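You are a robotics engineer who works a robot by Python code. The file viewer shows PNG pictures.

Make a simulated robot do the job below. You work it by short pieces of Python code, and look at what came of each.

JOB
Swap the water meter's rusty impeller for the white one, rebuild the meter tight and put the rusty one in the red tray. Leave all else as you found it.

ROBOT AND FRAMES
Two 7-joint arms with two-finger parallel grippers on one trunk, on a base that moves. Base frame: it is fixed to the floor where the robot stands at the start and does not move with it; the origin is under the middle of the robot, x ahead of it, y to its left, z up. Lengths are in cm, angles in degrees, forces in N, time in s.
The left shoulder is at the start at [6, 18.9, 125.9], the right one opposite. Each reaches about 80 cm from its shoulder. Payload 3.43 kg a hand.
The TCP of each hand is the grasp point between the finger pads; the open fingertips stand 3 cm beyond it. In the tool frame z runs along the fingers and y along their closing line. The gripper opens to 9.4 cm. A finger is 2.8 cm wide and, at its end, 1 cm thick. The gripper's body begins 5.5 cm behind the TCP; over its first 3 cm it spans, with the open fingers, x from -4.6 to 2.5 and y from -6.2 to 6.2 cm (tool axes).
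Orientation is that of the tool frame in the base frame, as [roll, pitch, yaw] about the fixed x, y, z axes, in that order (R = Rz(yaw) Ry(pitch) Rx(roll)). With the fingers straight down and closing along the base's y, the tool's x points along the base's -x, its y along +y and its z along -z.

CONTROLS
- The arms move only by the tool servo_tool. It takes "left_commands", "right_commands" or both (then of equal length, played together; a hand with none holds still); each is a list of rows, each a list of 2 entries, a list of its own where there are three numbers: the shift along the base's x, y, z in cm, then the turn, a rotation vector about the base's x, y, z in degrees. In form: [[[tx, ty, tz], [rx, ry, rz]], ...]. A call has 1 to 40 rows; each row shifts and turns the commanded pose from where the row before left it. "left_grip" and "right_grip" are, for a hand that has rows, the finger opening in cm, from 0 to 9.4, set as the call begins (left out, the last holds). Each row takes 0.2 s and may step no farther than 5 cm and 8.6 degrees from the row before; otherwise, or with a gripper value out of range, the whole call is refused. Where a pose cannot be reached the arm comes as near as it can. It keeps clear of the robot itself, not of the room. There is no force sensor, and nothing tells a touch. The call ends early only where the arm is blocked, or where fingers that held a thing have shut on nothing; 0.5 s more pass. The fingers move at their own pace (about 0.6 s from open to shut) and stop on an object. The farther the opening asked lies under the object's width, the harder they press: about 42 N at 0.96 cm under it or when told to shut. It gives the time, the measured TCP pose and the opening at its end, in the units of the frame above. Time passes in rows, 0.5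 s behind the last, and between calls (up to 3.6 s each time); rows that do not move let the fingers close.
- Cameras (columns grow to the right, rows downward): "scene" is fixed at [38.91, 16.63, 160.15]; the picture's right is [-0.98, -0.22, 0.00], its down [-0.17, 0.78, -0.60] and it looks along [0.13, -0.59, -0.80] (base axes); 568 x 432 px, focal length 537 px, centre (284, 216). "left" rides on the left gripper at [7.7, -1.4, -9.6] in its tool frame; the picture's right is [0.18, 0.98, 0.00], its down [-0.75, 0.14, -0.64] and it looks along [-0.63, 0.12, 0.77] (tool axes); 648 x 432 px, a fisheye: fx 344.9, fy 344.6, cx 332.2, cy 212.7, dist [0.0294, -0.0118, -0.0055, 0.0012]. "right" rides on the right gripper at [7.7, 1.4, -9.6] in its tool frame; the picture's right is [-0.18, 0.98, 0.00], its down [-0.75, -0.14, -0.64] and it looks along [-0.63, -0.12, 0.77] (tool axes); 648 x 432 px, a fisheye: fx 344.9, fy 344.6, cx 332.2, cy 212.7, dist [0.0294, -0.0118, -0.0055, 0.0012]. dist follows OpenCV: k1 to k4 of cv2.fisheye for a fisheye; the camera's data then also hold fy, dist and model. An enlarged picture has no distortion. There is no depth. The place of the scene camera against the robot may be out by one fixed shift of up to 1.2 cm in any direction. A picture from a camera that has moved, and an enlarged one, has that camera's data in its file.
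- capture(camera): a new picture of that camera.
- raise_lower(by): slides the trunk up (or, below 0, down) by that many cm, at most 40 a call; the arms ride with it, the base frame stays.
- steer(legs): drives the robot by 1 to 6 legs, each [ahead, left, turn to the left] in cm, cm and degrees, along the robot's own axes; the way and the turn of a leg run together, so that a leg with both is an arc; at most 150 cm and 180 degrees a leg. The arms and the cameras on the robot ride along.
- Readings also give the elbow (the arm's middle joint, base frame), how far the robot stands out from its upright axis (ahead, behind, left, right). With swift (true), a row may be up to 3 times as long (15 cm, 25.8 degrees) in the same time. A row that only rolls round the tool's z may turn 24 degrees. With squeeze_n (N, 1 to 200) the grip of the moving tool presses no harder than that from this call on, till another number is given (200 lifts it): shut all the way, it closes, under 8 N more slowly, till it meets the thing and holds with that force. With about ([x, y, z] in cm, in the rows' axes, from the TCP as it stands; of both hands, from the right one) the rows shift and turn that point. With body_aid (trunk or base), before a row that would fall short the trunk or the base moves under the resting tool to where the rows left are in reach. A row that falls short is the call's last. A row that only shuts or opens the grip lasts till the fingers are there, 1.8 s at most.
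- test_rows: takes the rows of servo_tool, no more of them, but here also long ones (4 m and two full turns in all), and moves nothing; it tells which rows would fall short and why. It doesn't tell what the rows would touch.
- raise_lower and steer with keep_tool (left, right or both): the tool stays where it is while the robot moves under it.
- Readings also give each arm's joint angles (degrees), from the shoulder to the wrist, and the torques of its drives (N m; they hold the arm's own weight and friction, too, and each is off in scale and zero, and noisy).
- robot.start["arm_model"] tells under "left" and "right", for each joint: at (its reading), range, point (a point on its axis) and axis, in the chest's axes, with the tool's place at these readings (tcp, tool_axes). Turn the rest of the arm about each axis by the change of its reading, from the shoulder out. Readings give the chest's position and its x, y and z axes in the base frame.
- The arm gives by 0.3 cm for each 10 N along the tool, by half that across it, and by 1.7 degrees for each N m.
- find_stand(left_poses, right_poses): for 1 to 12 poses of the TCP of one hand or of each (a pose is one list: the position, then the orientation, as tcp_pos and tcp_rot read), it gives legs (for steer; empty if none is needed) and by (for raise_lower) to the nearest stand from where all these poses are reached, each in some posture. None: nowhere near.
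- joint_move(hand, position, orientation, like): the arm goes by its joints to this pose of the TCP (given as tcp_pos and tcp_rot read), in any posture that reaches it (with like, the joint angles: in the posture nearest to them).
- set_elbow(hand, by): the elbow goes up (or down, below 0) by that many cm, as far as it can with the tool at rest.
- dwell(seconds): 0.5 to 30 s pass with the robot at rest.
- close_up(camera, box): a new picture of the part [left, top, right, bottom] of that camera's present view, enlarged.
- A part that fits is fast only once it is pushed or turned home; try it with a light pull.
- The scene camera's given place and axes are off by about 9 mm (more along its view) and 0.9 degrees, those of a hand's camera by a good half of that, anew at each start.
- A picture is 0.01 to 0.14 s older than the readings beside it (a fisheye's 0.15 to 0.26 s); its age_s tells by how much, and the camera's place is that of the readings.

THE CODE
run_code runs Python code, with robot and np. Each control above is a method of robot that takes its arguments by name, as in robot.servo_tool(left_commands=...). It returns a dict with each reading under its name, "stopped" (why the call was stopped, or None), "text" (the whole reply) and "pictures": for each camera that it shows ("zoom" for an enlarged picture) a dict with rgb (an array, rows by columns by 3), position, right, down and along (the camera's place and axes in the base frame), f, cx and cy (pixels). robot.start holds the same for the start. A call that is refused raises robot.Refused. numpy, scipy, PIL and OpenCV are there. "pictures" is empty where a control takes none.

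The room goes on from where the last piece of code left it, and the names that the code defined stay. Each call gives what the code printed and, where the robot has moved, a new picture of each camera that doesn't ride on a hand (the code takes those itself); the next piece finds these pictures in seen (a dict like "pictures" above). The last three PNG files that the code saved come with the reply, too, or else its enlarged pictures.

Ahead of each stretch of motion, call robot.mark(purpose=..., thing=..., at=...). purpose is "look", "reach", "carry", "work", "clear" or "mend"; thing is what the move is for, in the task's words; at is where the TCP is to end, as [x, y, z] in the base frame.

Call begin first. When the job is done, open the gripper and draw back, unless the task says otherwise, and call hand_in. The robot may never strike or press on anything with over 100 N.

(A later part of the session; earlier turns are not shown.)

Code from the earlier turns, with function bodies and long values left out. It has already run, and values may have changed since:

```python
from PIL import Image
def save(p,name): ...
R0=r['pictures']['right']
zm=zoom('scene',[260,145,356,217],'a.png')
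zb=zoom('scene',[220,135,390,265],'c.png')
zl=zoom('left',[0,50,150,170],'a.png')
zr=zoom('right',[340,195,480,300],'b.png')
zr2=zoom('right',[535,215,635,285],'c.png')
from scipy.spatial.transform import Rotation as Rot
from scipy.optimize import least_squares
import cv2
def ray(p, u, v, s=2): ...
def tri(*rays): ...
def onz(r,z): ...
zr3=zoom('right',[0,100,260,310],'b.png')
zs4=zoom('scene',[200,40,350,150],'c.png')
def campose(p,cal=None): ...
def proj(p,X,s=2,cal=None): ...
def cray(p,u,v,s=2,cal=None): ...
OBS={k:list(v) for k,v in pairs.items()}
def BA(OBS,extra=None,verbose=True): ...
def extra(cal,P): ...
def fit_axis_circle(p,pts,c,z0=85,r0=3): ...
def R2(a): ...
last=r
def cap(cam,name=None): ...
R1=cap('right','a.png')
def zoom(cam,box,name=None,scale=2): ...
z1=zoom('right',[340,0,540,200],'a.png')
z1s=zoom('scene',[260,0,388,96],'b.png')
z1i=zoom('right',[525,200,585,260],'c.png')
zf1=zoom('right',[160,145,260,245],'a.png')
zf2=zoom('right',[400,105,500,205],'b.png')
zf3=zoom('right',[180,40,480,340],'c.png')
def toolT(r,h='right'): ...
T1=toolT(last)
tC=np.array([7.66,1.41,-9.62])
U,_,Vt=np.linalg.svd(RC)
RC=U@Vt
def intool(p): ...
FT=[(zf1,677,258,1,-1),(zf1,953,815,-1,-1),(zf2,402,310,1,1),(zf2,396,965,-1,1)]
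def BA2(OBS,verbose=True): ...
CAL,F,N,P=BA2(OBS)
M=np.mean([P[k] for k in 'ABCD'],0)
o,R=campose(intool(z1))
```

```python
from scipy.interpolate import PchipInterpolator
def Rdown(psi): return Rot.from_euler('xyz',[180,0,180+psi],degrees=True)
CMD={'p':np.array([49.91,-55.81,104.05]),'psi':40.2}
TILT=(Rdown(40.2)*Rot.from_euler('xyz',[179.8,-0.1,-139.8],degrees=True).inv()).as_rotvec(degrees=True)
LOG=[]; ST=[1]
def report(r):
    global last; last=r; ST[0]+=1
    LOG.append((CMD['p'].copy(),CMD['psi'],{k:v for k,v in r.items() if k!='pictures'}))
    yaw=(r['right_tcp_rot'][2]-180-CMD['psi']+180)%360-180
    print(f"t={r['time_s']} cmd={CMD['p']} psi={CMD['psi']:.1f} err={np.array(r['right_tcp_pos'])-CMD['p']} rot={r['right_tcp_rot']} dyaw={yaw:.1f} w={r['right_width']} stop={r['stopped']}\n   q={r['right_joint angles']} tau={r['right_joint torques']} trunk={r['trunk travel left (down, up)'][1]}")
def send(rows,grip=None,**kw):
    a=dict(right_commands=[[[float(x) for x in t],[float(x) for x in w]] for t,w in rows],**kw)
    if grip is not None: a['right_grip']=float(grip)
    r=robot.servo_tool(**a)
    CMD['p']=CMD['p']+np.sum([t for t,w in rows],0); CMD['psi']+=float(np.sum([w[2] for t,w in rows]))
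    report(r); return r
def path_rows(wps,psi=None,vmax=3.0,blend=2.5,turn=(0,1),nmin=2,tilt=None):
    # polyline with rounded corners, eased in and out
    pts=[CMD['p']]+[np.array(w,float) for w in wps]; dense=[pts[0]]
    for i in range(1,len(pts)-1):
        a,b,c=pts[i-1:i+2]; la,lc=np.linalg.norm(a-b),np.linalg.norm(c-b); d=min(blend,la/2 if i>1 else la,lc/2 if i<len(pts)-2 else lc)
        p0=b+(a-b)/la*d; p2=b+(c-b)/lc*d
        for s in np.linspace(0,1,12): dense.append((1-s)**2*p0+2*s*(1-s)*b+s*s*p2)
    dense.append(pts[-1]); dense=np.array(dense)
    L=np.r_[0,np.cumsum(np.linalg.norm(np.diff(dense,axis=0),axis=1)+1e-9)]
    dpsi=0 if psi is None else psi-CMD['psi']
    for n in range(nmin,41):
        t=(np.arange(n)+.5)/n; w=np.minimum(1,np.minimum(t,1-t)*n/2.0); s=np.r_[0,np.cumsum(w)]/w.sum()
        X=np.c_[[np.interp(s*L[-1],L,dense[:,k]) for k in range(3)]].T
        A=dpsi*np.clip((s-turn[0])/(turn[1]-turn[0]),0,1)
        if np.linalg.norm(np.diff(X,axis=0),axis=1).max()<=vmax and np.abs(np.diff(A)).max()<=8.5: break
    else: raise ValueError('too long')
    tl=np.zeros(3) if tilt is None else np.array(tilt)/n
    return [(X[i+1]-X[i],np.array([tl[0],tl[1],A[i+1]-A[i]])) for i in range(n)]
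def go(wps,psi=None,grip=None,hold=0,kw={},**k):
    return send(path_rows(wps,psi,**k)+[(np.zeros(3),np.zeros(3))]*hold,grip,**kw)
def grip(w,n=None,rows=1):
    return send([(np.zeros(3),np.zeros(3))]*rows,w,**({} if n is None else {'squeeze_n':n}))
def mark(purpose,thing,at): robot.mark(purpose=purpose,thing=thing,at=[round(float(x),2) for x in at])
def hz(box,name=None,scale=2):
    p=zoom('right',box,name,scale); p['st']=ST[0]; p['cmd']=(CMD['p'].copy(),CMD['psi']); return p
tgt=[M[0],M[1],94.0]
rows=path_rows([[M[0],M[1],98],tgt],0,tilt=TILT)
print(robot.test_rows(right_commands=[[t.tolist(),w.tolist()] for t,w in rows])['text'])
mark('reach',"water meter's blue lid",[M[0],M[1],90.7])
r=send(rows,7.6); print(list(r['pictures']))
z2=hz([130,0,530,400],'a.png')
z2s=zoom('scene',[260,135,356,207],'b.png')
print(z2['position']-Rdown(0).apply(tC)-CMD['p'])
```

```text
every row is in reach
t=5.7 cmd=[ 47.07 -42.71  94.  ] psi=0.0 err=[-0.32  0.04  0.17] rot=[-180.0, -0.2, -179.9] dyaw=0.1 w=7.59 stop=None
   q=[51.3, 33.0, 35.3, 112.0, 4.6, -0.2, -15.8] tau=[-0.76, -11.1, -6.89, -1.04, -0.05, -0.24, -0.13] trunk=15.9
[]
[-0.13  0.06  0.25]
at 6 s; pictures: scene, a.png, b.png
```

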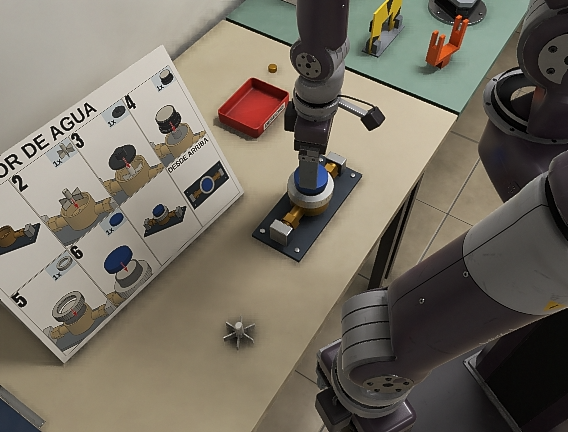

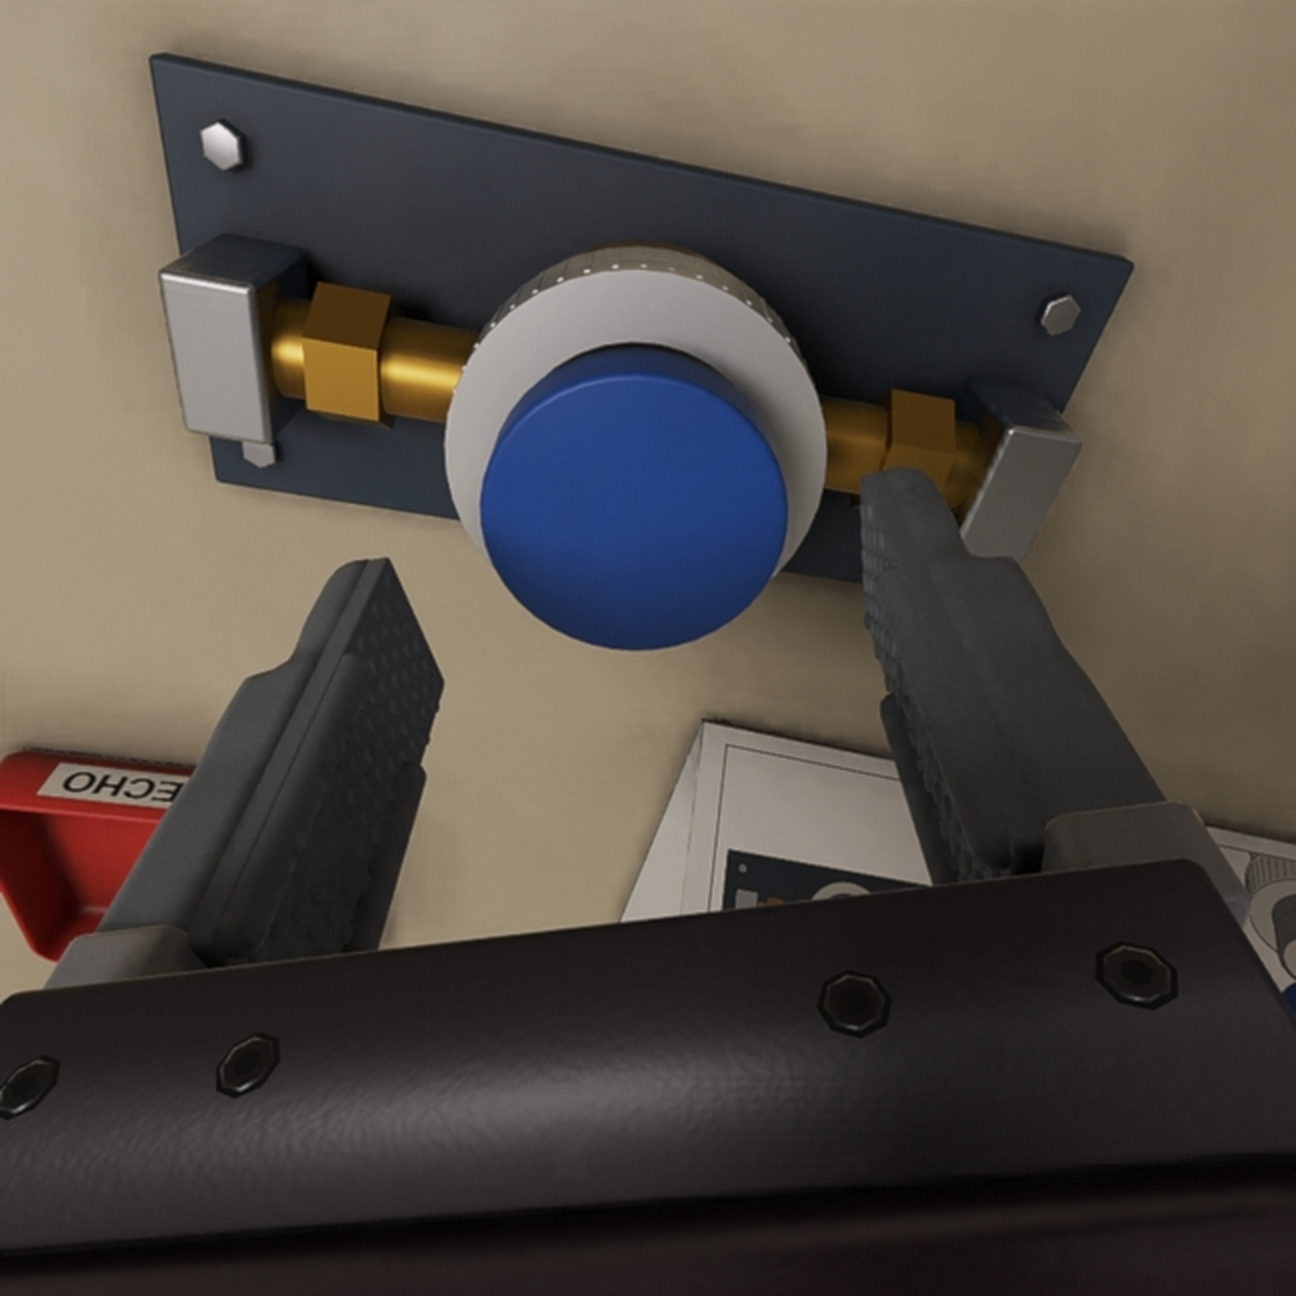

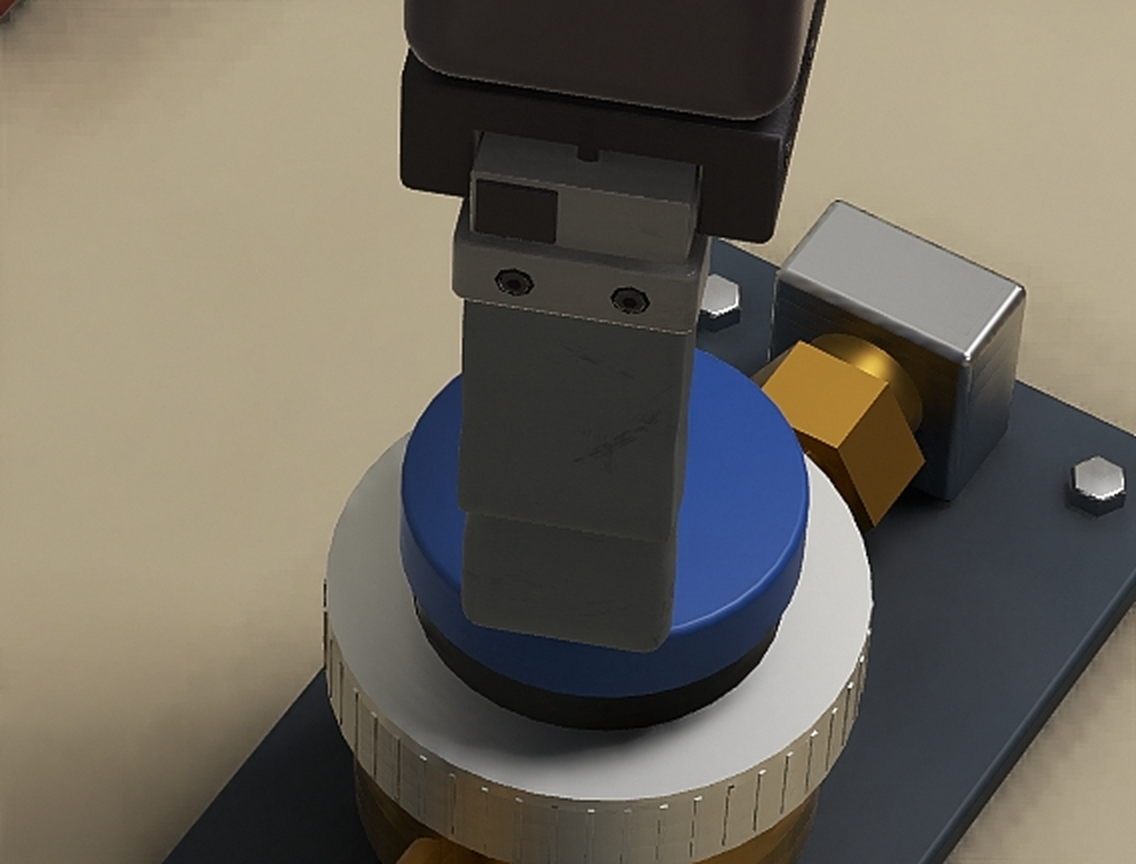

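```python
for k,q in dict(B=(220,146),D=(1059,316),A=(259,453),f1=(161,273),f2=(252,288),f3=(267,441),f4=(188,430),n1=(1010,429),n2=(1080,443),board=(705,727)).items(): OBS[k].append((z2,*q))
OBS['h1']=[(zm,888,264),(z2,305,338),(z1,477,427),(zr,445,751)]
OBS['h2']=[(zm,838,331),(z2,378,349),(z1,524,511),(zr,549,760)]
OBS['h3']=[(z2,377,419),(z1,437,577),(zr,519,830)]
OBS['h4']=[(zm,801,222),(z2,305,408),(z1,388,497),(zr,417,820)]
OBS['h5']=[(zm,925,343),(z2,317,283),(z1,499,376),(zr,449,647)]
OBS['h6']=[(zm,873,409),(z2,390,294),(z1,546,461),(zr,552,658)]
OBS['h7']=[(z2,892,444),(zl,218,716),(zb,507,543)]
OBS['h8']=[(z2,952,452),(zl,321,757),(zb,473,586)]
OBS['h9']=[(z2,893,390),(zl,280,661),(zb,533,587)]
OBS['h10']=[(z2,954,400),(zl,382,704),(zb,499,630)]
OBS['h11']=[(zl,336,823),(zb,421,559)]
OBS['h12']=[(zl,236,786),(zb,456,517)]
OBS['lab2'].append((z2,37,794))
CAL,F,N,P=BA2(OBS); M=np.mean([P[k] for k in 'ABCD'],0); print(M)
from scipy.ndimage import map_coordinates, gaussian_filter
def fitcircle(p,c,r,free='xyr',arcs=((0,360),),win=(10,5,3),draw=None,minedge=3):
    # horizontal circle in the frame p is given in; edges sought along the normals
    im=gaussian_filter(np.asarray(p['rgb'],float),(.8,.8,0)); x=np.r_[c,r].astype(float); idx=['xyzr'.index(ch) for ch in free]
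    a=np.radians(np.concatenate([np.arange(s,e,2.) for s,e in arcs])); D=np.c_[np.cos(a),np.sin(a),0*a]; Tn=np.c_[-np.sin(a),np.cos(a),0*a]
    H,W=im.shape[:2]
    for w in win:
        uv=proj(p,x[:3]+x[3]*D,1); t=proj(p,x[:3]+x[3]*D+.01*Tn,1)-uv; n=np.c_[t[:,1],-t[:,0]]; n/=np.linalg.norm(n,axis=1)[:,None]
        s=np.arange(-w,w+.01,.2); Q=uv[:,None]+s[None,:,None]*n[:,None]
        prof=np.stack([map_coordinates(im[...,k],[Q[...,1]-.5,Q[...,0]-.5],order=3,mode='nearest') for k in range(3)],-1)
        g=np.linalg.norm(np.gradient(prof,.2,axis=1),axis=2); j=g.argmax(1)
        ok=(g.max(1)>minedge)&(j>0)&(j<len(s)-1)&(uv[:,0]>3)&(uv[:,0]<W-3)&(uv[:,1]>3)&(uv[:,1]<H-3); E=uv+s[j][:,None]*n
        def f(y):
            z=x.copy(); z[idx]=y; return np.sum((proj(p,z[:3]+z[3]*D,1)-E)*n,1)[ok]
        sol=least_squares(f,x[idx],loss='cauchy',f_scale=max(.4,w/8)); x[idx]=sol.x
    if draw is not None:
        for q in proj(p,x[:3]+x[3]*D,2): cv2.circle(draw,(int(q[0]),int(q[1])),1,(255,0,0),-1)
    return x,f"inl {int((np.abs(sol.fun)<.7).sum())}/{len(a)} med {np.median(np.abs(sol.fun)):.2f}"
def big(p): return np.array(Image.fromarray(np.asarray(p['rgb']).astype(np.uint8)).resize((p['rgb'].shape[1]*2,p['rgb'].shape[0]*2),Image.LANCZOS))
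for nm,z,rr,arcs in (('lid top',88.7,2.97,((200,350),)),('lid bot',87.5,3.0,((30,160),)),('ring top',86.45,4.05,((-20,215),)),('ring bot',84.6,4.06,((30,160),)),('reg',86.5,2.8,((40,150),))):
    print(nm,fitcircle(zm,[M[0],M[1],z],rr,'zr',arcs,win=(5,3,2)))
d=big(z2)
print(fitcircle(intool(z2),[0,0,5.45],2.98,'xyr',((70,290),),draw=d))
print(fitcircle(intool(z2),[0,0,7.7],4.04,'xyr',((-115,115),),draw=d,win=(6,3,2)))
Image.fromarray(d).save('a.png')
```

```text
ft [ 0.01 -0.    0.01]
ft [-0.02 -0.   -0.01]
ft [-0.01 -0.   -0.01]
ft [0.02 0.   0.01]
fs [-0.05  0.04 -0.06]
fs [-0.07  0.01 -0.03]
scene [-0.02 -0.58  0.53 -1.62  0.15  0.01] [0.22 0.24 0.3  0.14 0.13 0.12]
left [ 0.18 -0.25 -0.16  0.08 -0.03 -0.22] [0.19 0.18 0.19 0.21 0.2  0.2 ]
right [ 0.41 -0.22  0.12 -0.06  0.08  0.  ] [0.03 0.06 0.11 0.13 0.12 0.08]
F [1.37 4.74 2.98] [0.01 0.03 0.08] {0: array([ 0.04, -0.04,  0.03,  0.03, -0.11,  0.04]), 1: array([-0.11,  0.12,  0.01, -0.03, -0.04, -0.01]), 2: array([ 0.03, -0.04, -0.07,  0.08,  0.1 , -0.07])}
D [ 47.21 -32.12  81.2 ] [0.09 0.08 0.14] [0.01, 0.01, 0.01, 0.02]
C [ 53.93 -34.67  81.19] [0.1  0.08 0.14] [0.02, 0.02]
n1 [ 48.47 -34.21  84.38] [0.09 0.09 0.14] [0.07, 0.05, 0.03]
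n2 [ 49.09 -32.53  84.36] [0.09 0.09 0.14] [0.04, 0.02, 0.05, 0.03]
n3 [ 52.26 -33.66  84.37] [0.1  0.09 0.14] [0.01, 0.01]
n4 [ 51.6  -35.38  84.37] [0.1  0.09 0.14] [0.02, 0.02]
B [ 40.16 -50.72  81.21] [0.08 0.07 0.14] [0.02, 0.0, 0.02, 0.02]
A [ 46.89 -53.27  81.2 ] [0.08 0.07 0.14] [0.0, 0.01, 0.02, 0.02]
f1 [ 41.84 -51.65  84.38] [0.08 0.07 0.14] [0.05, 0.03, 0.01, 0.02]
f2 [ 42.45 -50.    84.36] [0.08 0.07 0.14] [0.04, 0.05, 0.02, 0.05]
f3 [ 45.62 -51.16  84.37] [0.08 0.07 0.14] [0.02, 0.04, 0.02, 0.03]
f4 [ 44.98 -52.85  84.37] [0.08 0.07 0.14] [0.03, 0.03, 0.01, 0.03]
imp [ 52.97 -15.59  83.35] [0.12 0.13 0.15] [0.01, 0.04, 0.04]
board [ 59.46 -42.75  80.63] [0.11 0.08 0.15] [0.06, 0.02, 0.04, 0.08]
tc [ 20.93 -72.57  80.01] [0.1  0.14 0.18] [0.04, 0.04]
gc [ 20.53 -73.65  79.91] [0.11 0.14 0.18] [0.02, 0.02]
p1 [ 28.51 -86.04  89.88] [0.1  0.17 0.15] [0.01, 0.02]
p2 [ 27.02 -84.99  89.88] [0.1  0.16 0.15] [0.02, 0.01]
p3 [ 23.84 -92.51  89.88] [0.11 0.19 0.15] [0.02, 0.02]
p4 [ 22.33 -91.42  89.88] [0.11 0.19 0.15] [0.0, 0.01]
cap2 [ 50.38 -74.9   80.94] [0.11 0.13 0.17] [0.1, 0.09]
lab1 [ 59.55 -58.8   82.35] [0.11 0.1  0.16] [0.01, 0.01]
lab2 [ 56.84 -66.32  82.3 ] [0.1  0.11 0.17] [0.03, 0.02, 0.01]
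h1 [ 43.63 -49.47  84.14] [0.08 0.07 0.14] [0.02, 0.07, 0.01, 0.03]
h2 [ 44.17 -47.98  84.1 ] [0.08 0.07 0.14] [0.02, 0.04, 0.01, 0.01]
h3 [ 45.65 -48.55  84.13] [0.08 0.07 0.14] [0.01, 0.02, 0.03]
h4 [ 45.1  -50.05  84.15] [0.08 0.07 0.14] [0.01, 0.02, 0.01, 0.02]
h5 [ 42.89 -49.2   82.76] [0.08 0.07 0.14] [0.03, 0.02, 0.02, 0.0]
h6 [ 43.45 -47.68  82.75] [0.08 0.07 0.14] [0.01, 0.03, 0.03, 0.01]
h7 [ 48.43 -36.83  84.14] [0.09 0.08 0.14] [0.01, 0.02, 0.01]
h8 [ 48.99 -35.4   84.06] [0.09 0.08 0.14] [0.04, 0.02, 0.03]
h9 [ 47.66 -36.52  82.83] [0.09 0.08 0.14] [0.01, 0.01, 0.03]
h10 [ 48.24 -35.04  82.78] [0.09 0.08 0.14] [0.02, 0.03, 0.01]
h11 [ 50.48 -35.88  84.16] [0.09 0.09 0.15] [0.03, 0.03]
h12 [ 49.88 -37.28  84.27] [0.09 0.08 0.15] [0.0, 0.0]
[ 47.05 -42.69  81.2 ]
lid top (array([ 47.05, -42.69,  88.78,   2.95]), 'inl 74/75 med 0.21')
lid bot (array([ 47.05, -42.69,  87.57,   2.98]), 'inl 61/65 med 0.18')
ring top (array([ 47.05, -42.69,  86.5 ,   4.03]), 'inl 114/118 med 0.20')
ring bot (array([ 47.05, -42.69,  84.66,   4.04]), 'inl 65/65 med 0.19')
reg (array([ 47.05, -42.69,  86.48,   2.75]), 'inl 55/55 med 0.19')
(array([-0.16, -0.07,  5.45,  2.96]), 'inl 108/110 med 0.02')
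(array([-0.16, -0.07,  7.7 ,  4.04]), 'inl 105/115 med 0.17')
at 6 s; pictures: a.png
```

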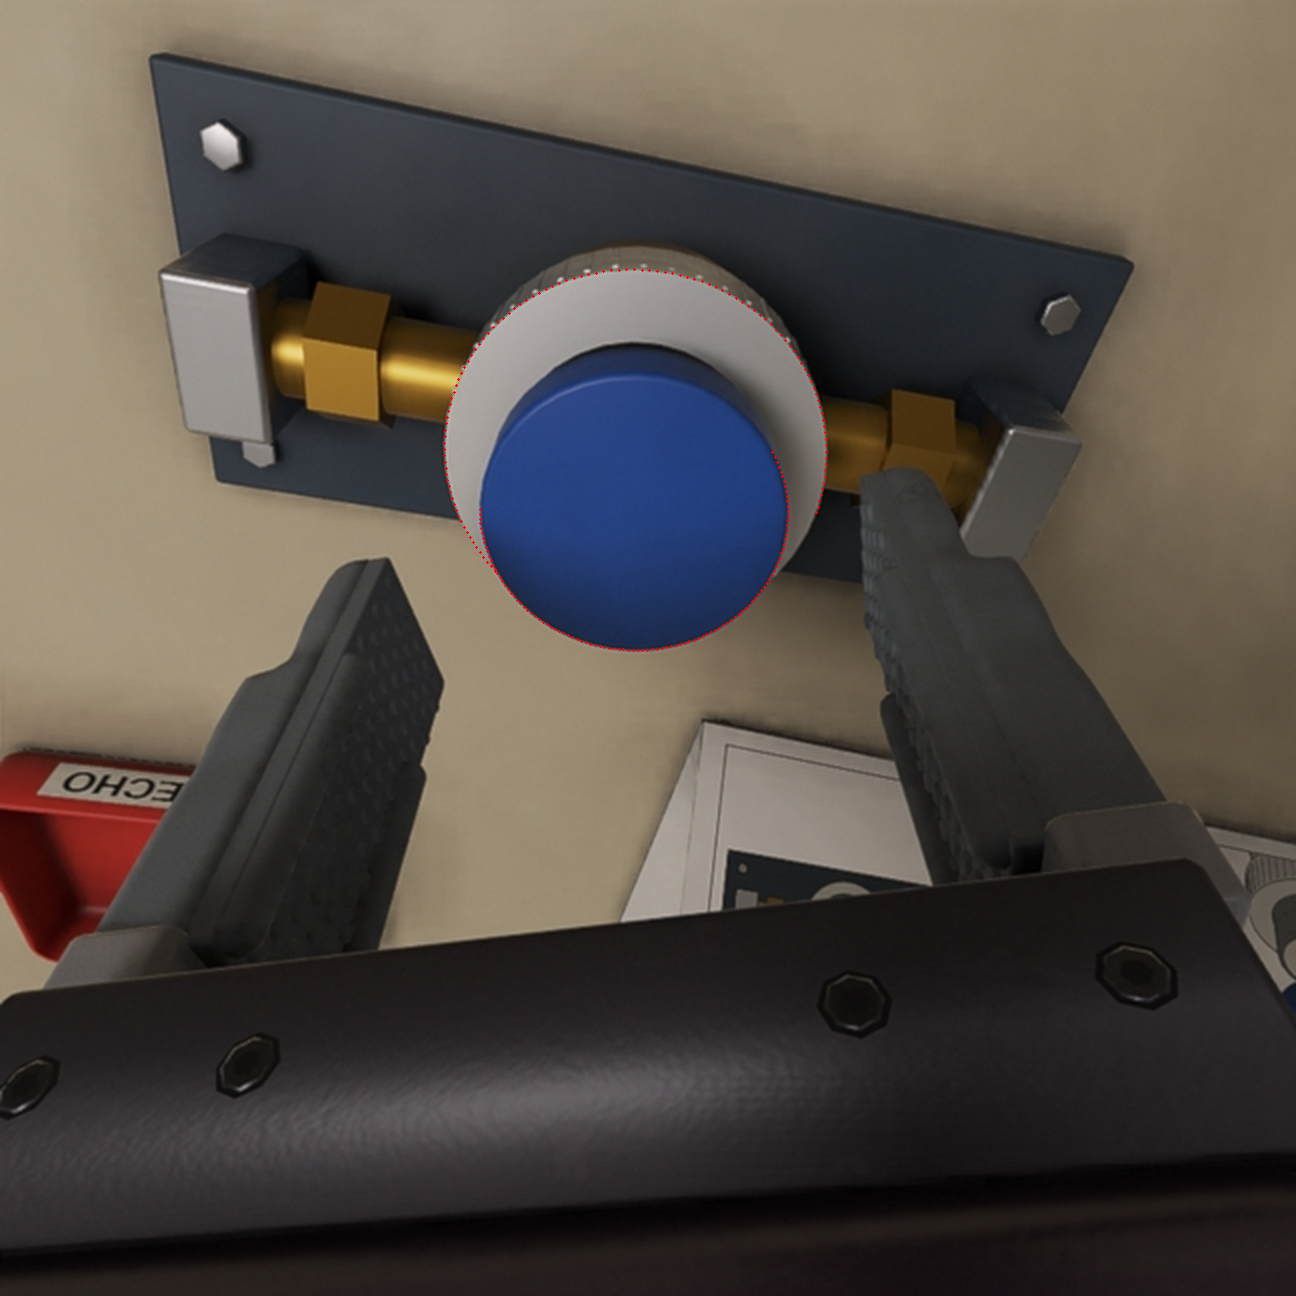

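```python
CMD['p']=np.array([46.89,-42.62,94.2])
U_=(P['D']-P['B']+P['C']-P['A']); U_[2]=0; U_/=np.linalg.norm(U_); V_=np.array([U_[1],-U_[0],0])
def mp(s,v,z): return np.array([M[0],M[1],0])+s*U_+v*V_+[0,0,z]
def um(X): d=np.array(X)-M; return np.array([d@U_,d@V_,X[2]])
for k in P:
    if k[0] in 'hnfABCD': print(k,um(P[k]),end='; ')
def withpose(p,t,Rt):
    q=dict(p); q['position']=t+Rt@tC; q['right'],q['down'],q['along']=(Rt@RC).T; q['tcp']=t; q['Rt']=Rt; return q
def readpose(p):
    o,R=campose(p,{'right':np.zeros(6)}); Rt=R@RC.T; return o-Rt@tC,Rt
t,Rt=readpose(z2); o=t+Rt@tC+N[2][:3]; Rt=Rot.from_rotvec(np.radians(N[2][3:])).as_matrix()@Rt; z2r=withpose(z2,o-Rt@tC,Rt); print('\n',z2r['tcp'])
for a,b in (((zb,948,263),(z2r,151,60)),((zb,532,832),(z2r,1133,265)),((zb,655,124),(z2r,217,481)),((zb,215,660),(zl,697,982)),((zb,528,848),(z2r,1121,256))):
    X,e=tri(cray(*a),cray(*b)); print(um(X),e)
```

```text
D [ 9.95 -3.59 81.2 ]; C [ 9.94  3.59 81.19]; n1 [ 8.44 -1.67 84.38]; n2 [10.23 -1.69 84.36]; n3 [10.3   1.68 84.37]; n4 [ 8.45  1.67 84.37]; B [-9.94 -3.59 81.21]; A [-9.95  3.59 81.2 ]; f1 [-10.22  -1.7   84.38]; f2 [-8.46 -1.72 84.36]; f3 [-8.42  1.66 84.37]; f4 [-10.23   1.66  84.37]; h1 [-7.54 -0.8  84.14]; h2 [-5.96 -0.82 84.1 ]; h3 [-5.97  0.77 84.13]; h4 [-7.57  0.78 84.15]; h5 [-7.55 -1.58 82.76]; h6 [-5.94 -1.6  82.75]; h7 [ 5.97 -0.79 84.14]; h8 [ 7.51 -0.77 84.06]; h9 [ 6.   -1.61 82.83]; h10 [ 7.58 -1.6  82.78]; h11 [ 7.59  0.79 84.16]; h12 [ 6.06  0.73 84.27]; 
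 [ 46.94 -42.64  94.15]
[-11.39  -4.87  80.72] [0.02, 0.02]
[11.31 -4.97 80.9 ] [0.04, 0.04]
[-11.41   4.96  80.65] [0.01, 0.01]
[11.47  4.83 80.92] [0.02, 0.02]
[11.36 -4.95 80.1 ] [0.01, 0.01]
at 6 s; pictures: none, as the robot has not moved
```

```python
ZT=80.08
def segments(o):
    S=[]; so=um(o)
    for sg in (1,-1):
        a,b=sg*5.965,sg*7.56
        S+=[(mp(a,v,84.14),mp(b,v,84.14),1) for v in (-.795,.795)]+[(mp(s,-.795,84.14),mp(s,.795,84.14),1) for s in (a,b)]
        for sv in (1,-1):
            if (so[1]-sv*1.2)*sv*.866+(so[2]-83.45)*.5>1:
                S+=[(mp(a,sv*1.59,82.76),mp(b,sv*1.59,82.76),1)]+[(mp(s,sv*.795,84.14),mp(s,sv*1.59,82.76),1) for s in (a,b)]
        z=80.85 if sg*so[0]<11.4 else ZT+.03
        for v0,v1 in ((-4.7,-2),(2,4.7)): S.append((mp(sg*11.41,v0,z),mp(sg*11.41,v1,z),.5))
        z=80.85 if sg*so[1]<4.95 else ZT+.03
        for s0,s1 in ((-11,-6),(-6,0),(0,6),(6,11)): S.append((mp(s0,sg*4.95,z),mp(s1,sg*4.95,z),.5))
    return S
def locate(p,draw=None,t0=None,win=(8,4,2),verbose=True):
    im=gaussian_filter(np.asarray(p['rgb'],float),(.7,.7,0)); H,W=im.shape[:2]
    tr,Rr=readpose(p); x=np.zeros(6)
    if t0 is not None: x[:3]=t0-tr
    X=[];T=[];Wt=[]
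    for a,b,w in segments(tr+Rr@tC):
        for s in np.linspace(.15,.85,7): X.append(a+(b-a)*s);T.append((b-a)/np.linalg.norm(b-a));Wt.append(w)
    X,T,Wt=map(np.array,(X,T,Wt))
    pose=lambda x: withpose(p,tr+x[:3],Rot.from_rotvec(np.radians(x[3:])).as_matrix()@Rr)
    for w in win:
        q=pose(x); uv=proj(q,X,1); t=proj(q,X+.01*T,1)-uv; n=np.c_[t[:,1],-t[:,0]]; n/=np.linalg.norm(n,axis=1)[:,None]
        s=np.arange(-w,w+.01,.1); Q=uv[:,None]+s[None,:,None]*n[:,None]
        prof=np.stack([map_coordinates(im[...,k],[Q[...,1]-.5,Q[...,0]-.5],order=3,mode='nearest') for k in range(3)],-1)
        g=np.linalg.norm(np.gradient(prof,.1,axis=1),axis=2); j=g.argmax(1)
        ok=(g.max(1)>5)&(j>0)&(j<len(s)-1)&(uv[:,0]>3)&(uv[:,0]<W-3)&(uv[:,1]>3)&(uv[:,1]<H-3); E=uv+s[j][:,None]*n
        def f(y):
            e=(np.sum((proj(pose(y),X,1)-E)*n,1))[ok]; c=max(.5,w/5)
            return np.r_[np.sign(e)*c*np.sqrt(np.log1p((e/c)**2))*Wt[ok]/.8,y[:3]/.3,y[3:]/.08]
        sol=least_squares(f,x); x=sol.x
    q=pose(x); e=np.abs(np.sum((proj(q,X,1)-E)*n,1)); inl=ok&(e<1)
    if draw is not None:
        for u,i in zip(proj(q,X,2),inl): cv2.circle(draw,(int(u[0]),int(u[1])),2,(0,255,0) if i else (255,0,0),-1)
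    if verbose: print('tcp',q['tcp'],'tip-M',(q['tcp']+q['Rt']@[0,0,3]-M)[:2],'vs read',x,'rpy',Rot.from_matrix(q['Rt']).as_euler('xyz',degrees=True),f'inl {inl.sum()}/{len(X)} med {np.median(e[inl]):.2f}')
    return q
d=big(z2); q=locate(z2,d); Image.fromarray(d).save('a.png'); locate(z1); locate(zr,win=(14,8,4,2));
```

```text
tcp [ 46.92 -42.65  94.15] tip-M [-0.13  0.05] vs read [-0.01 -0.04 -0.09  0.01 -0.01 -0.04] rpy [ 179.87   -0.07 -179.86] inl 156/224 med 0.13
tcp [ 49.88 -55.7  104.11] tip-M [  2.83 -13.  ] vs read [-0.07  0.1  -0.09  0.04 -0.    0.01] rpy [ 179.79   -0.07 -139.79] inl 131/224 med 0.11
tcp [ 17.62 -52.83 104.12] tip-M [-29.43 -10.13] vs read [ 0.12 -0.02  0.07  0.01 -0.02 -0.02] rpy [179.92   0.02 179.97] inl 72/182 med 0.14
at 6 s; pictures: a.png
```

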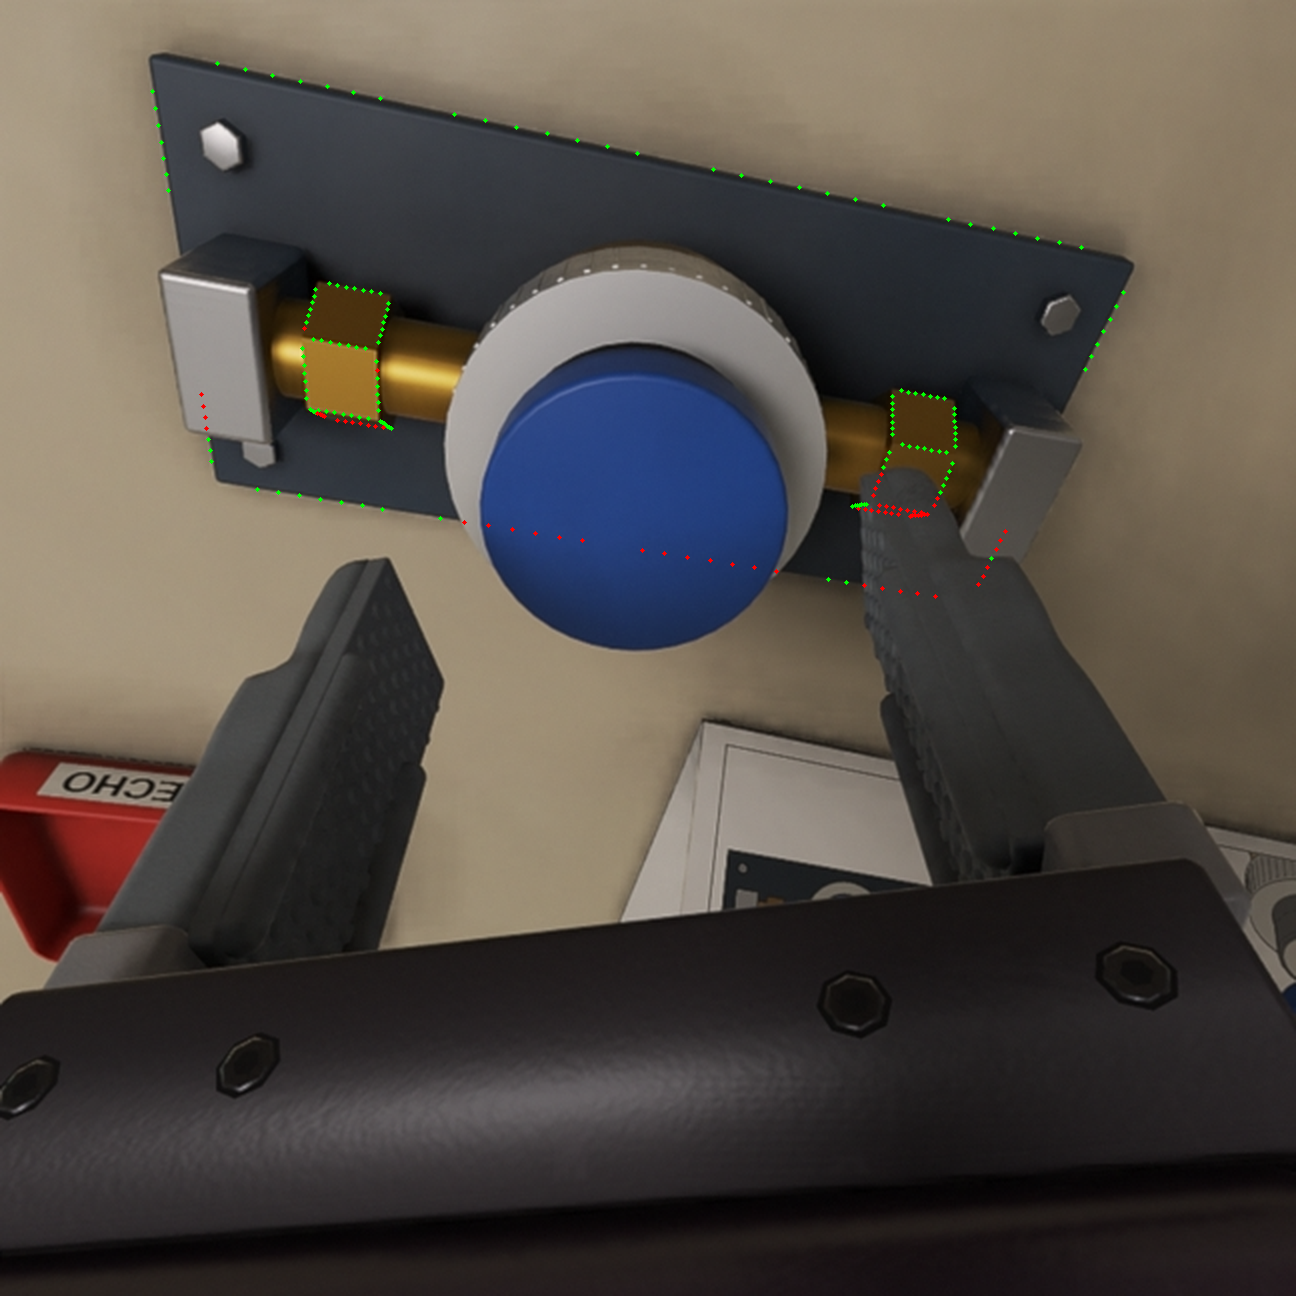

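```python
CMD['p']=q['tcp'].copy()
def Mz(z): return np.array([M[0],M[1],z])
BOX=[130,0,530,400]
go([Mz(90.75)],vmax=1.5)
grip(0,30)
g_lid=hz(BOX); d=big(g_lid); g_lid=locate(g_lid,d)
print(fitcircle(g_lid,Mz(88.75),2.97,'xyr',((-60,60),(120,240)),draw=d,win=(4,2)))
Image.fromarray(d).save('a.png')
SB=[260,135,356,207]
s=zoom('scene',SB,'b.png')
```

```text
t=6.7 cmd=[ 47.05 -42.69  90.75] psi=0.0 err=[ 0.04 -0.2  -0.06] rot=[-180.0, -0.3, -179.8] dyaw=0.2 w=7.59 stop=None
   q=[51.7, 41.1, 34.0, 108.8, 0.3, -3.8, -11.9] tau=[-1.26, -11.88, -6.13, -0.27, 0.05, -0.27, -0.26] trunk=15.9
t=7.7 cmd=[ 47.05 -42.69  90.75] psi=0.0 err=[-0.01 -0.22 -0.05] rot=[179.7, -0.1, -179.8] dyaw=0.2 w=5.79 stop=None
   q=[51.9, 41.1, 34.1, 108.9, -2.1, -4.1, -9.8] tau=[-0.49, -10.77, -6.46, -0.36, -0.01, -0.28, -0.17] trunk=15.9
tcp [ 47.08 -42.84  90.83] tip-M [ 0.03 -0.13] vs read [ 0.05 -0.02  0.01  0.02 -0.02 -0.03] rpy [ 179.86    0.   -179.86] inl 141/182 med 0.16
(array([ 47.05, -42.82,  88.75,   2.92]), 'inl 105/120 med 0.21')
at 8 s; pictures: scene, a.png, b.png
```

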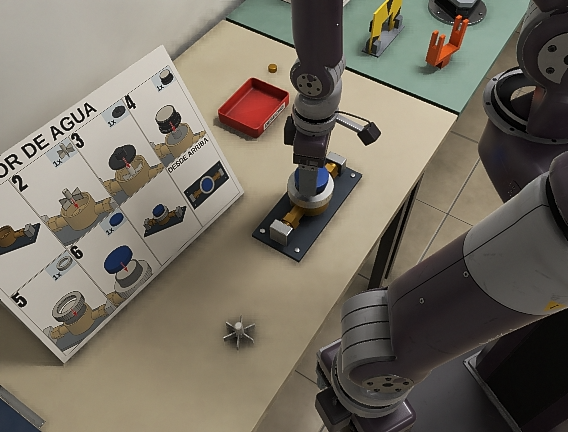

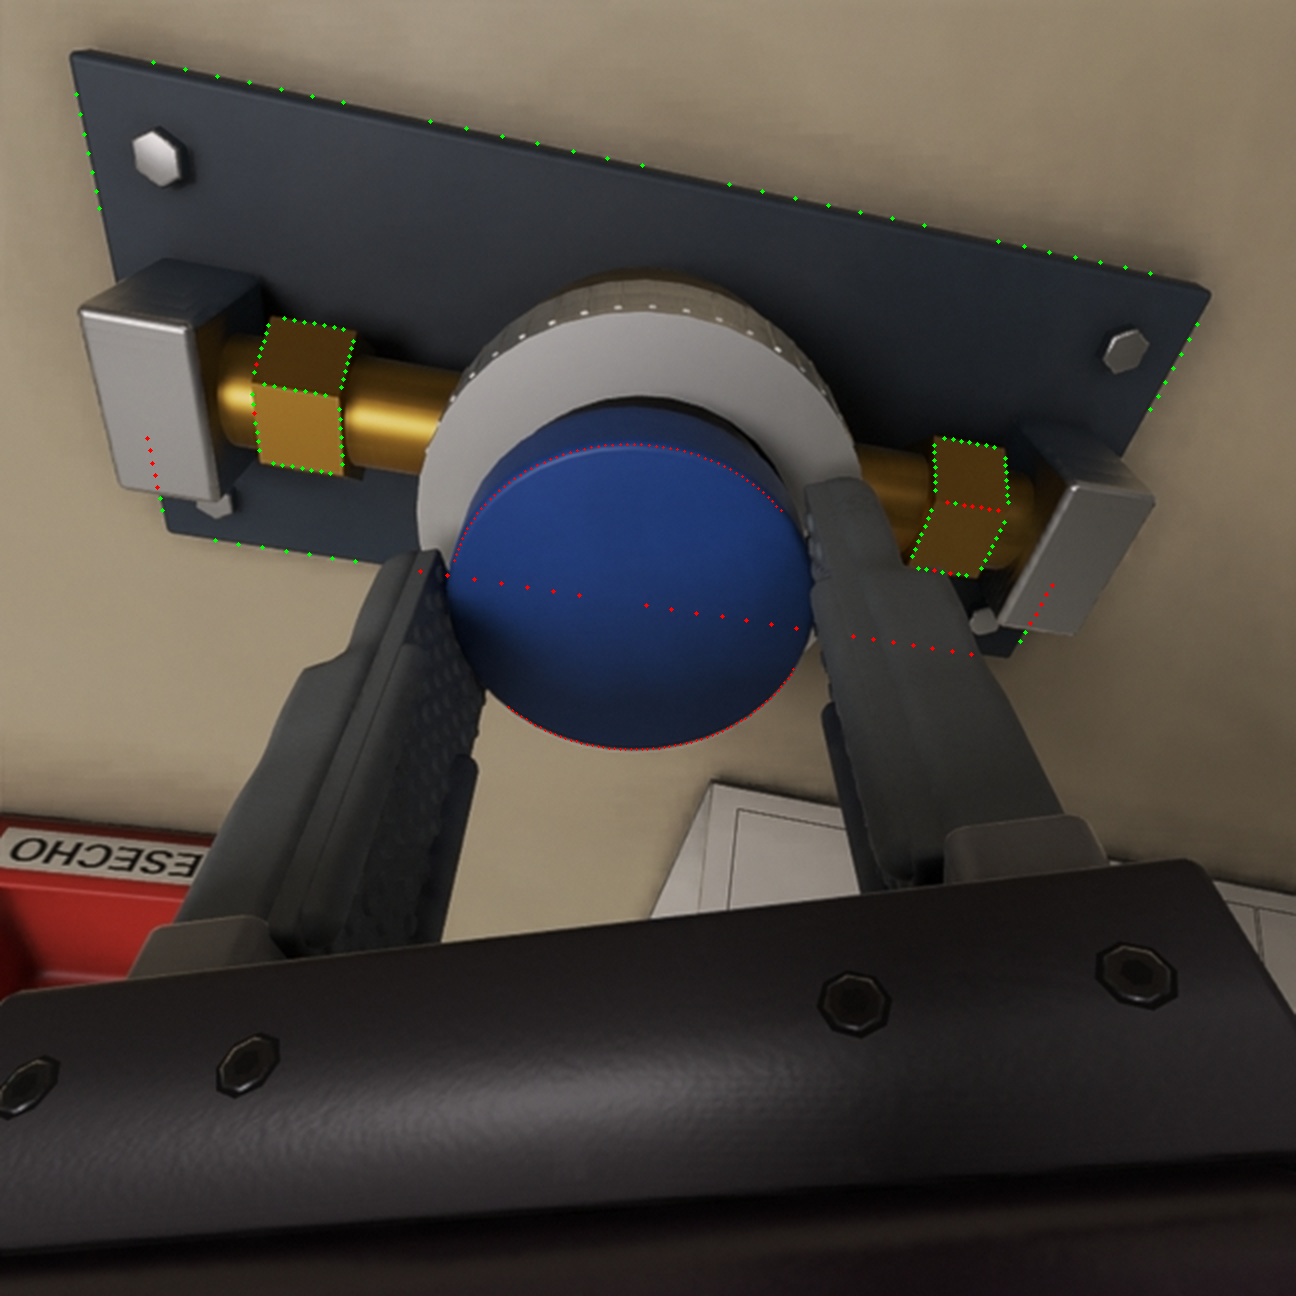

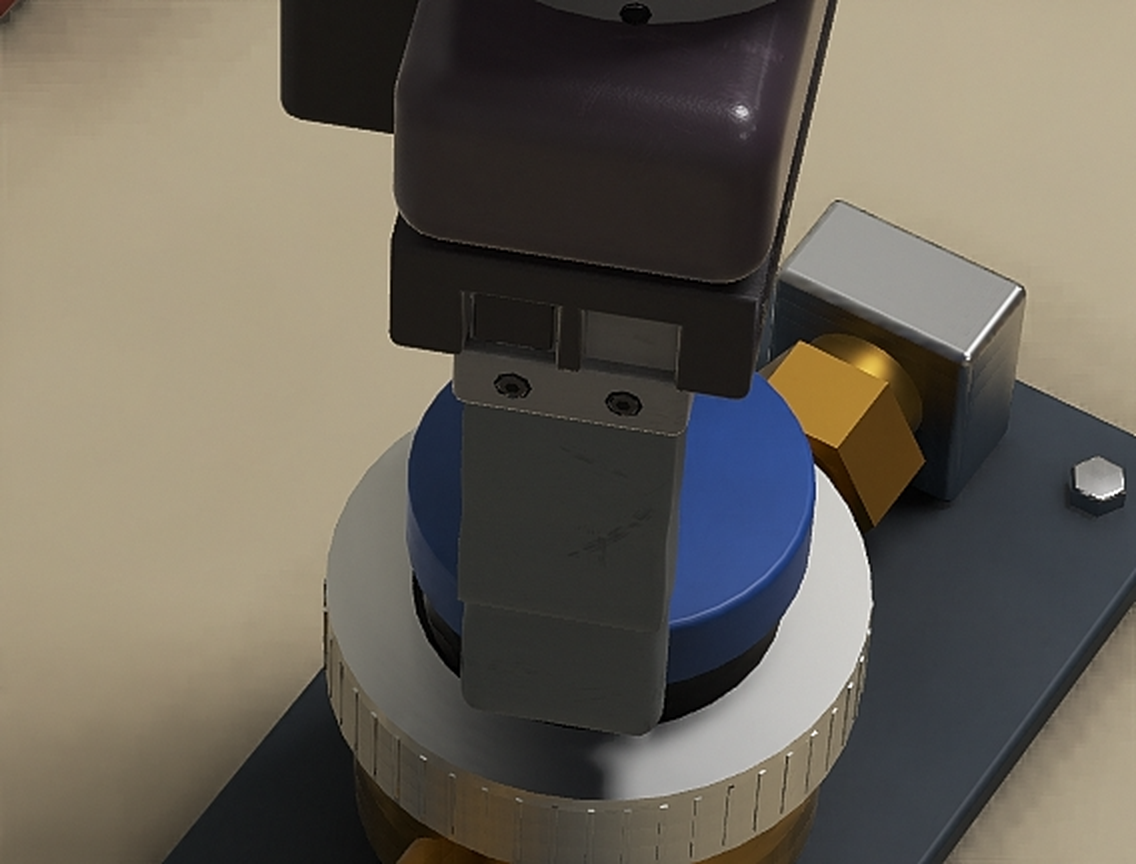

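```python
mark('work',"water meter's blue lid",Mz(93.5))
go([Mz(93.5)],vmax=0.9)
p=hz(BOX); d=big(p); p=locate(p); u_lid=p
print(fitcircle(intool(g_lid),[0,0,2.08],2.94,'xyz',((-60,60),(120,240)),win=(4,2)))
print(fitcircle(intool(p),[0,0,2.08],2.94,'xyz',((-60,60),(120,240)),draw=d,win=(4,2)))
Image.fromarray(d).save('a.png')
s=zoom('scene',SB,'b.png')
```

```text
t=9.4 cmd=[ 47.05 -42.69  93.5 ] psi=0.0 err=[ 0.12 -0.17  0.02] rot=[179.8, -0.2, -179.9] dyaw=0.1 w=5.79 stop=None
   q=[51.6, 38.1, 29.9, 114.2, -2.6, -2.1, -8.9] tau=[-0.61, -11.88, -6.62, -0.62, -0.12, -0.34, -0.12] trunk=15.9
tcp [ 47.12 -42.8   93.66] tip-M [ 0.06 -0.09] vs read [ 0.07 -0.14  0.09  0.   -0.01 -0.05] rpy [ 179.8    -0.08 -179.88] inl 171/224 med 0.17
(array([-0.02, -0.01,  2.15,  2.94]), 'inl 101/120 med 0.21')
(array([-0.02, -0.01,  2.15,  2.94]), 'inl 97/120 med 0.19')
at 9 s; pictures: scene, a.png, b.png
```

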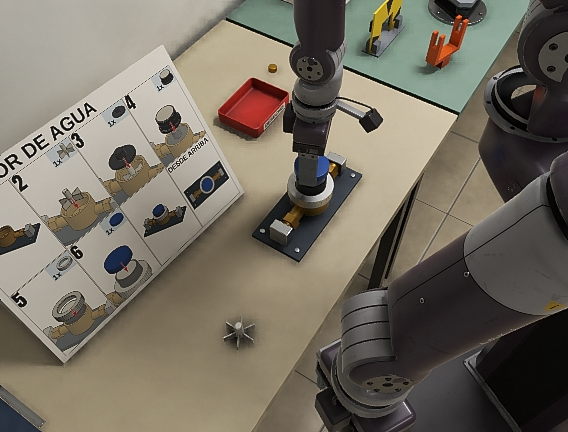

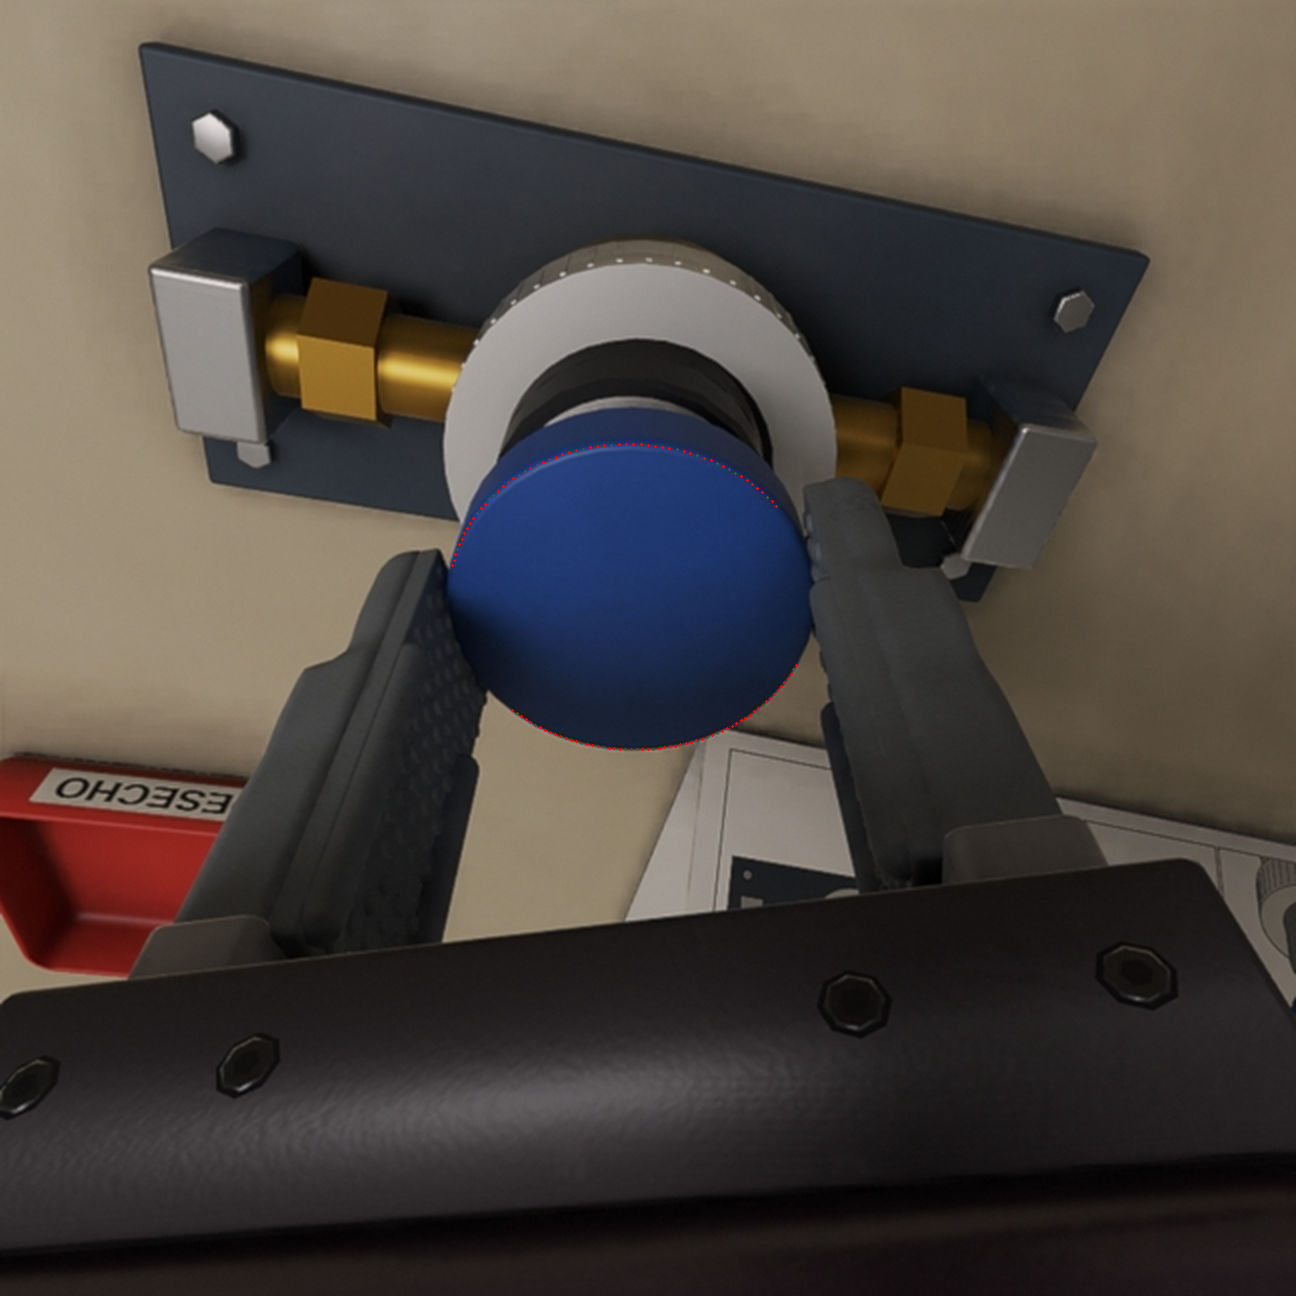

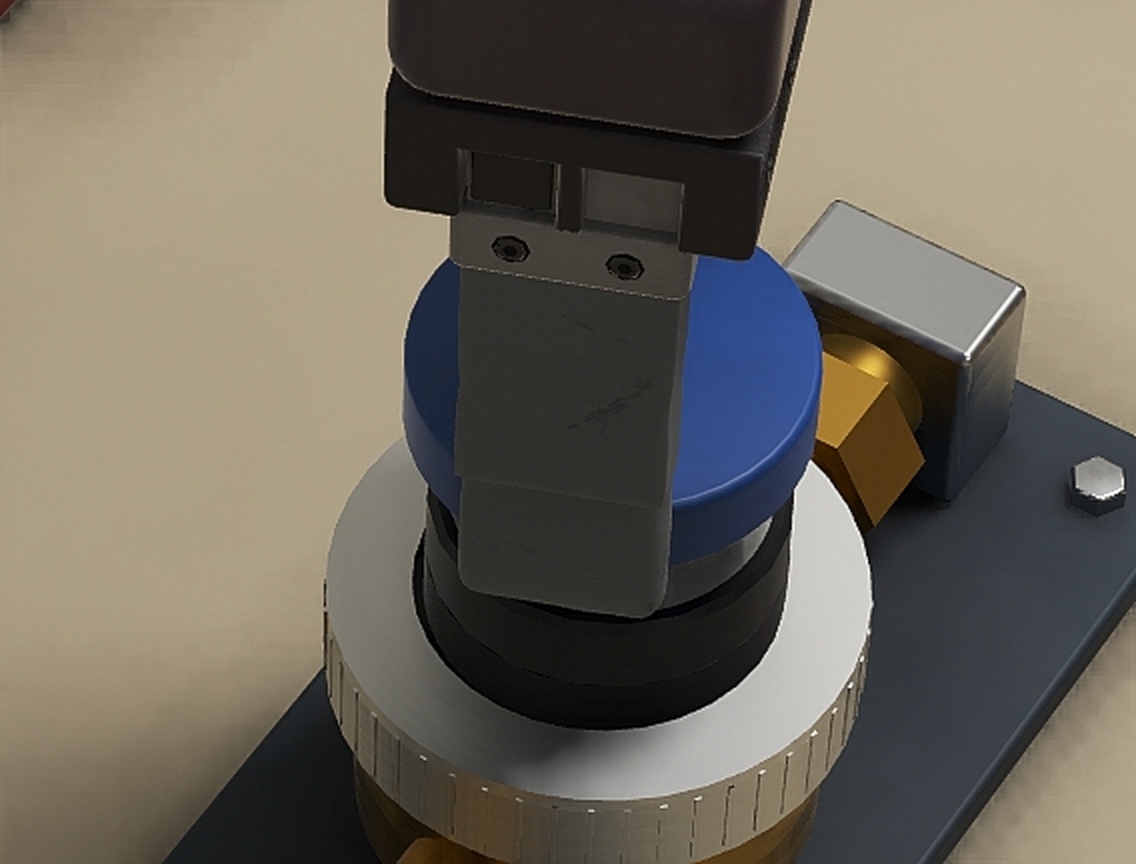

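```python
LIDP=np.array([36,-63,83.3])
rows=path_rows([[36,-63,91],LIDP],-85,blend=5,turn=(0,.9))
print(robot.test_rows(right_commands=[[t.tolist(),w.tolist()] for t,w in rows])['text'])
mark('carry',"water meter's blue lid",LIDP)
send(rows)
p=hz(BOX,'a.png'); print(readpose(p)[0])
s=zoom('scene',[340,95,436,167],'b.png')
s_reg=zoom('scene',[260,145,356,217],'c.png')
print(fitcircle(s,[36,-63,80.1],2.98,'xyr',((35,165),),win=(8,4,2)))
```

```text
every row is in reach
t=12.6 cmd=[ 36.  -63.   83.3] psi=-85.0 err=[-0.1  -0.26  0.05] rot=[-179.7, 0.0, 94.7] dyaw=-0.3 w=5.79 stop=None
   q=[97.5, 57.5, 31.6, 95.4, 2.8, -4.5, 25.1] tau=[-1.35, -12.79, -6.3, -0.74, 0.07, -0.34, -0.19] trunk=15.9
[ 35.96 -63.04  83.38]
(array([ 35.91, -63.05,  80.1 ,   2.99]), 'inl 63/65 med 0.17')
at 13 s; pictures: scene, a.png, b.png, c.png
```

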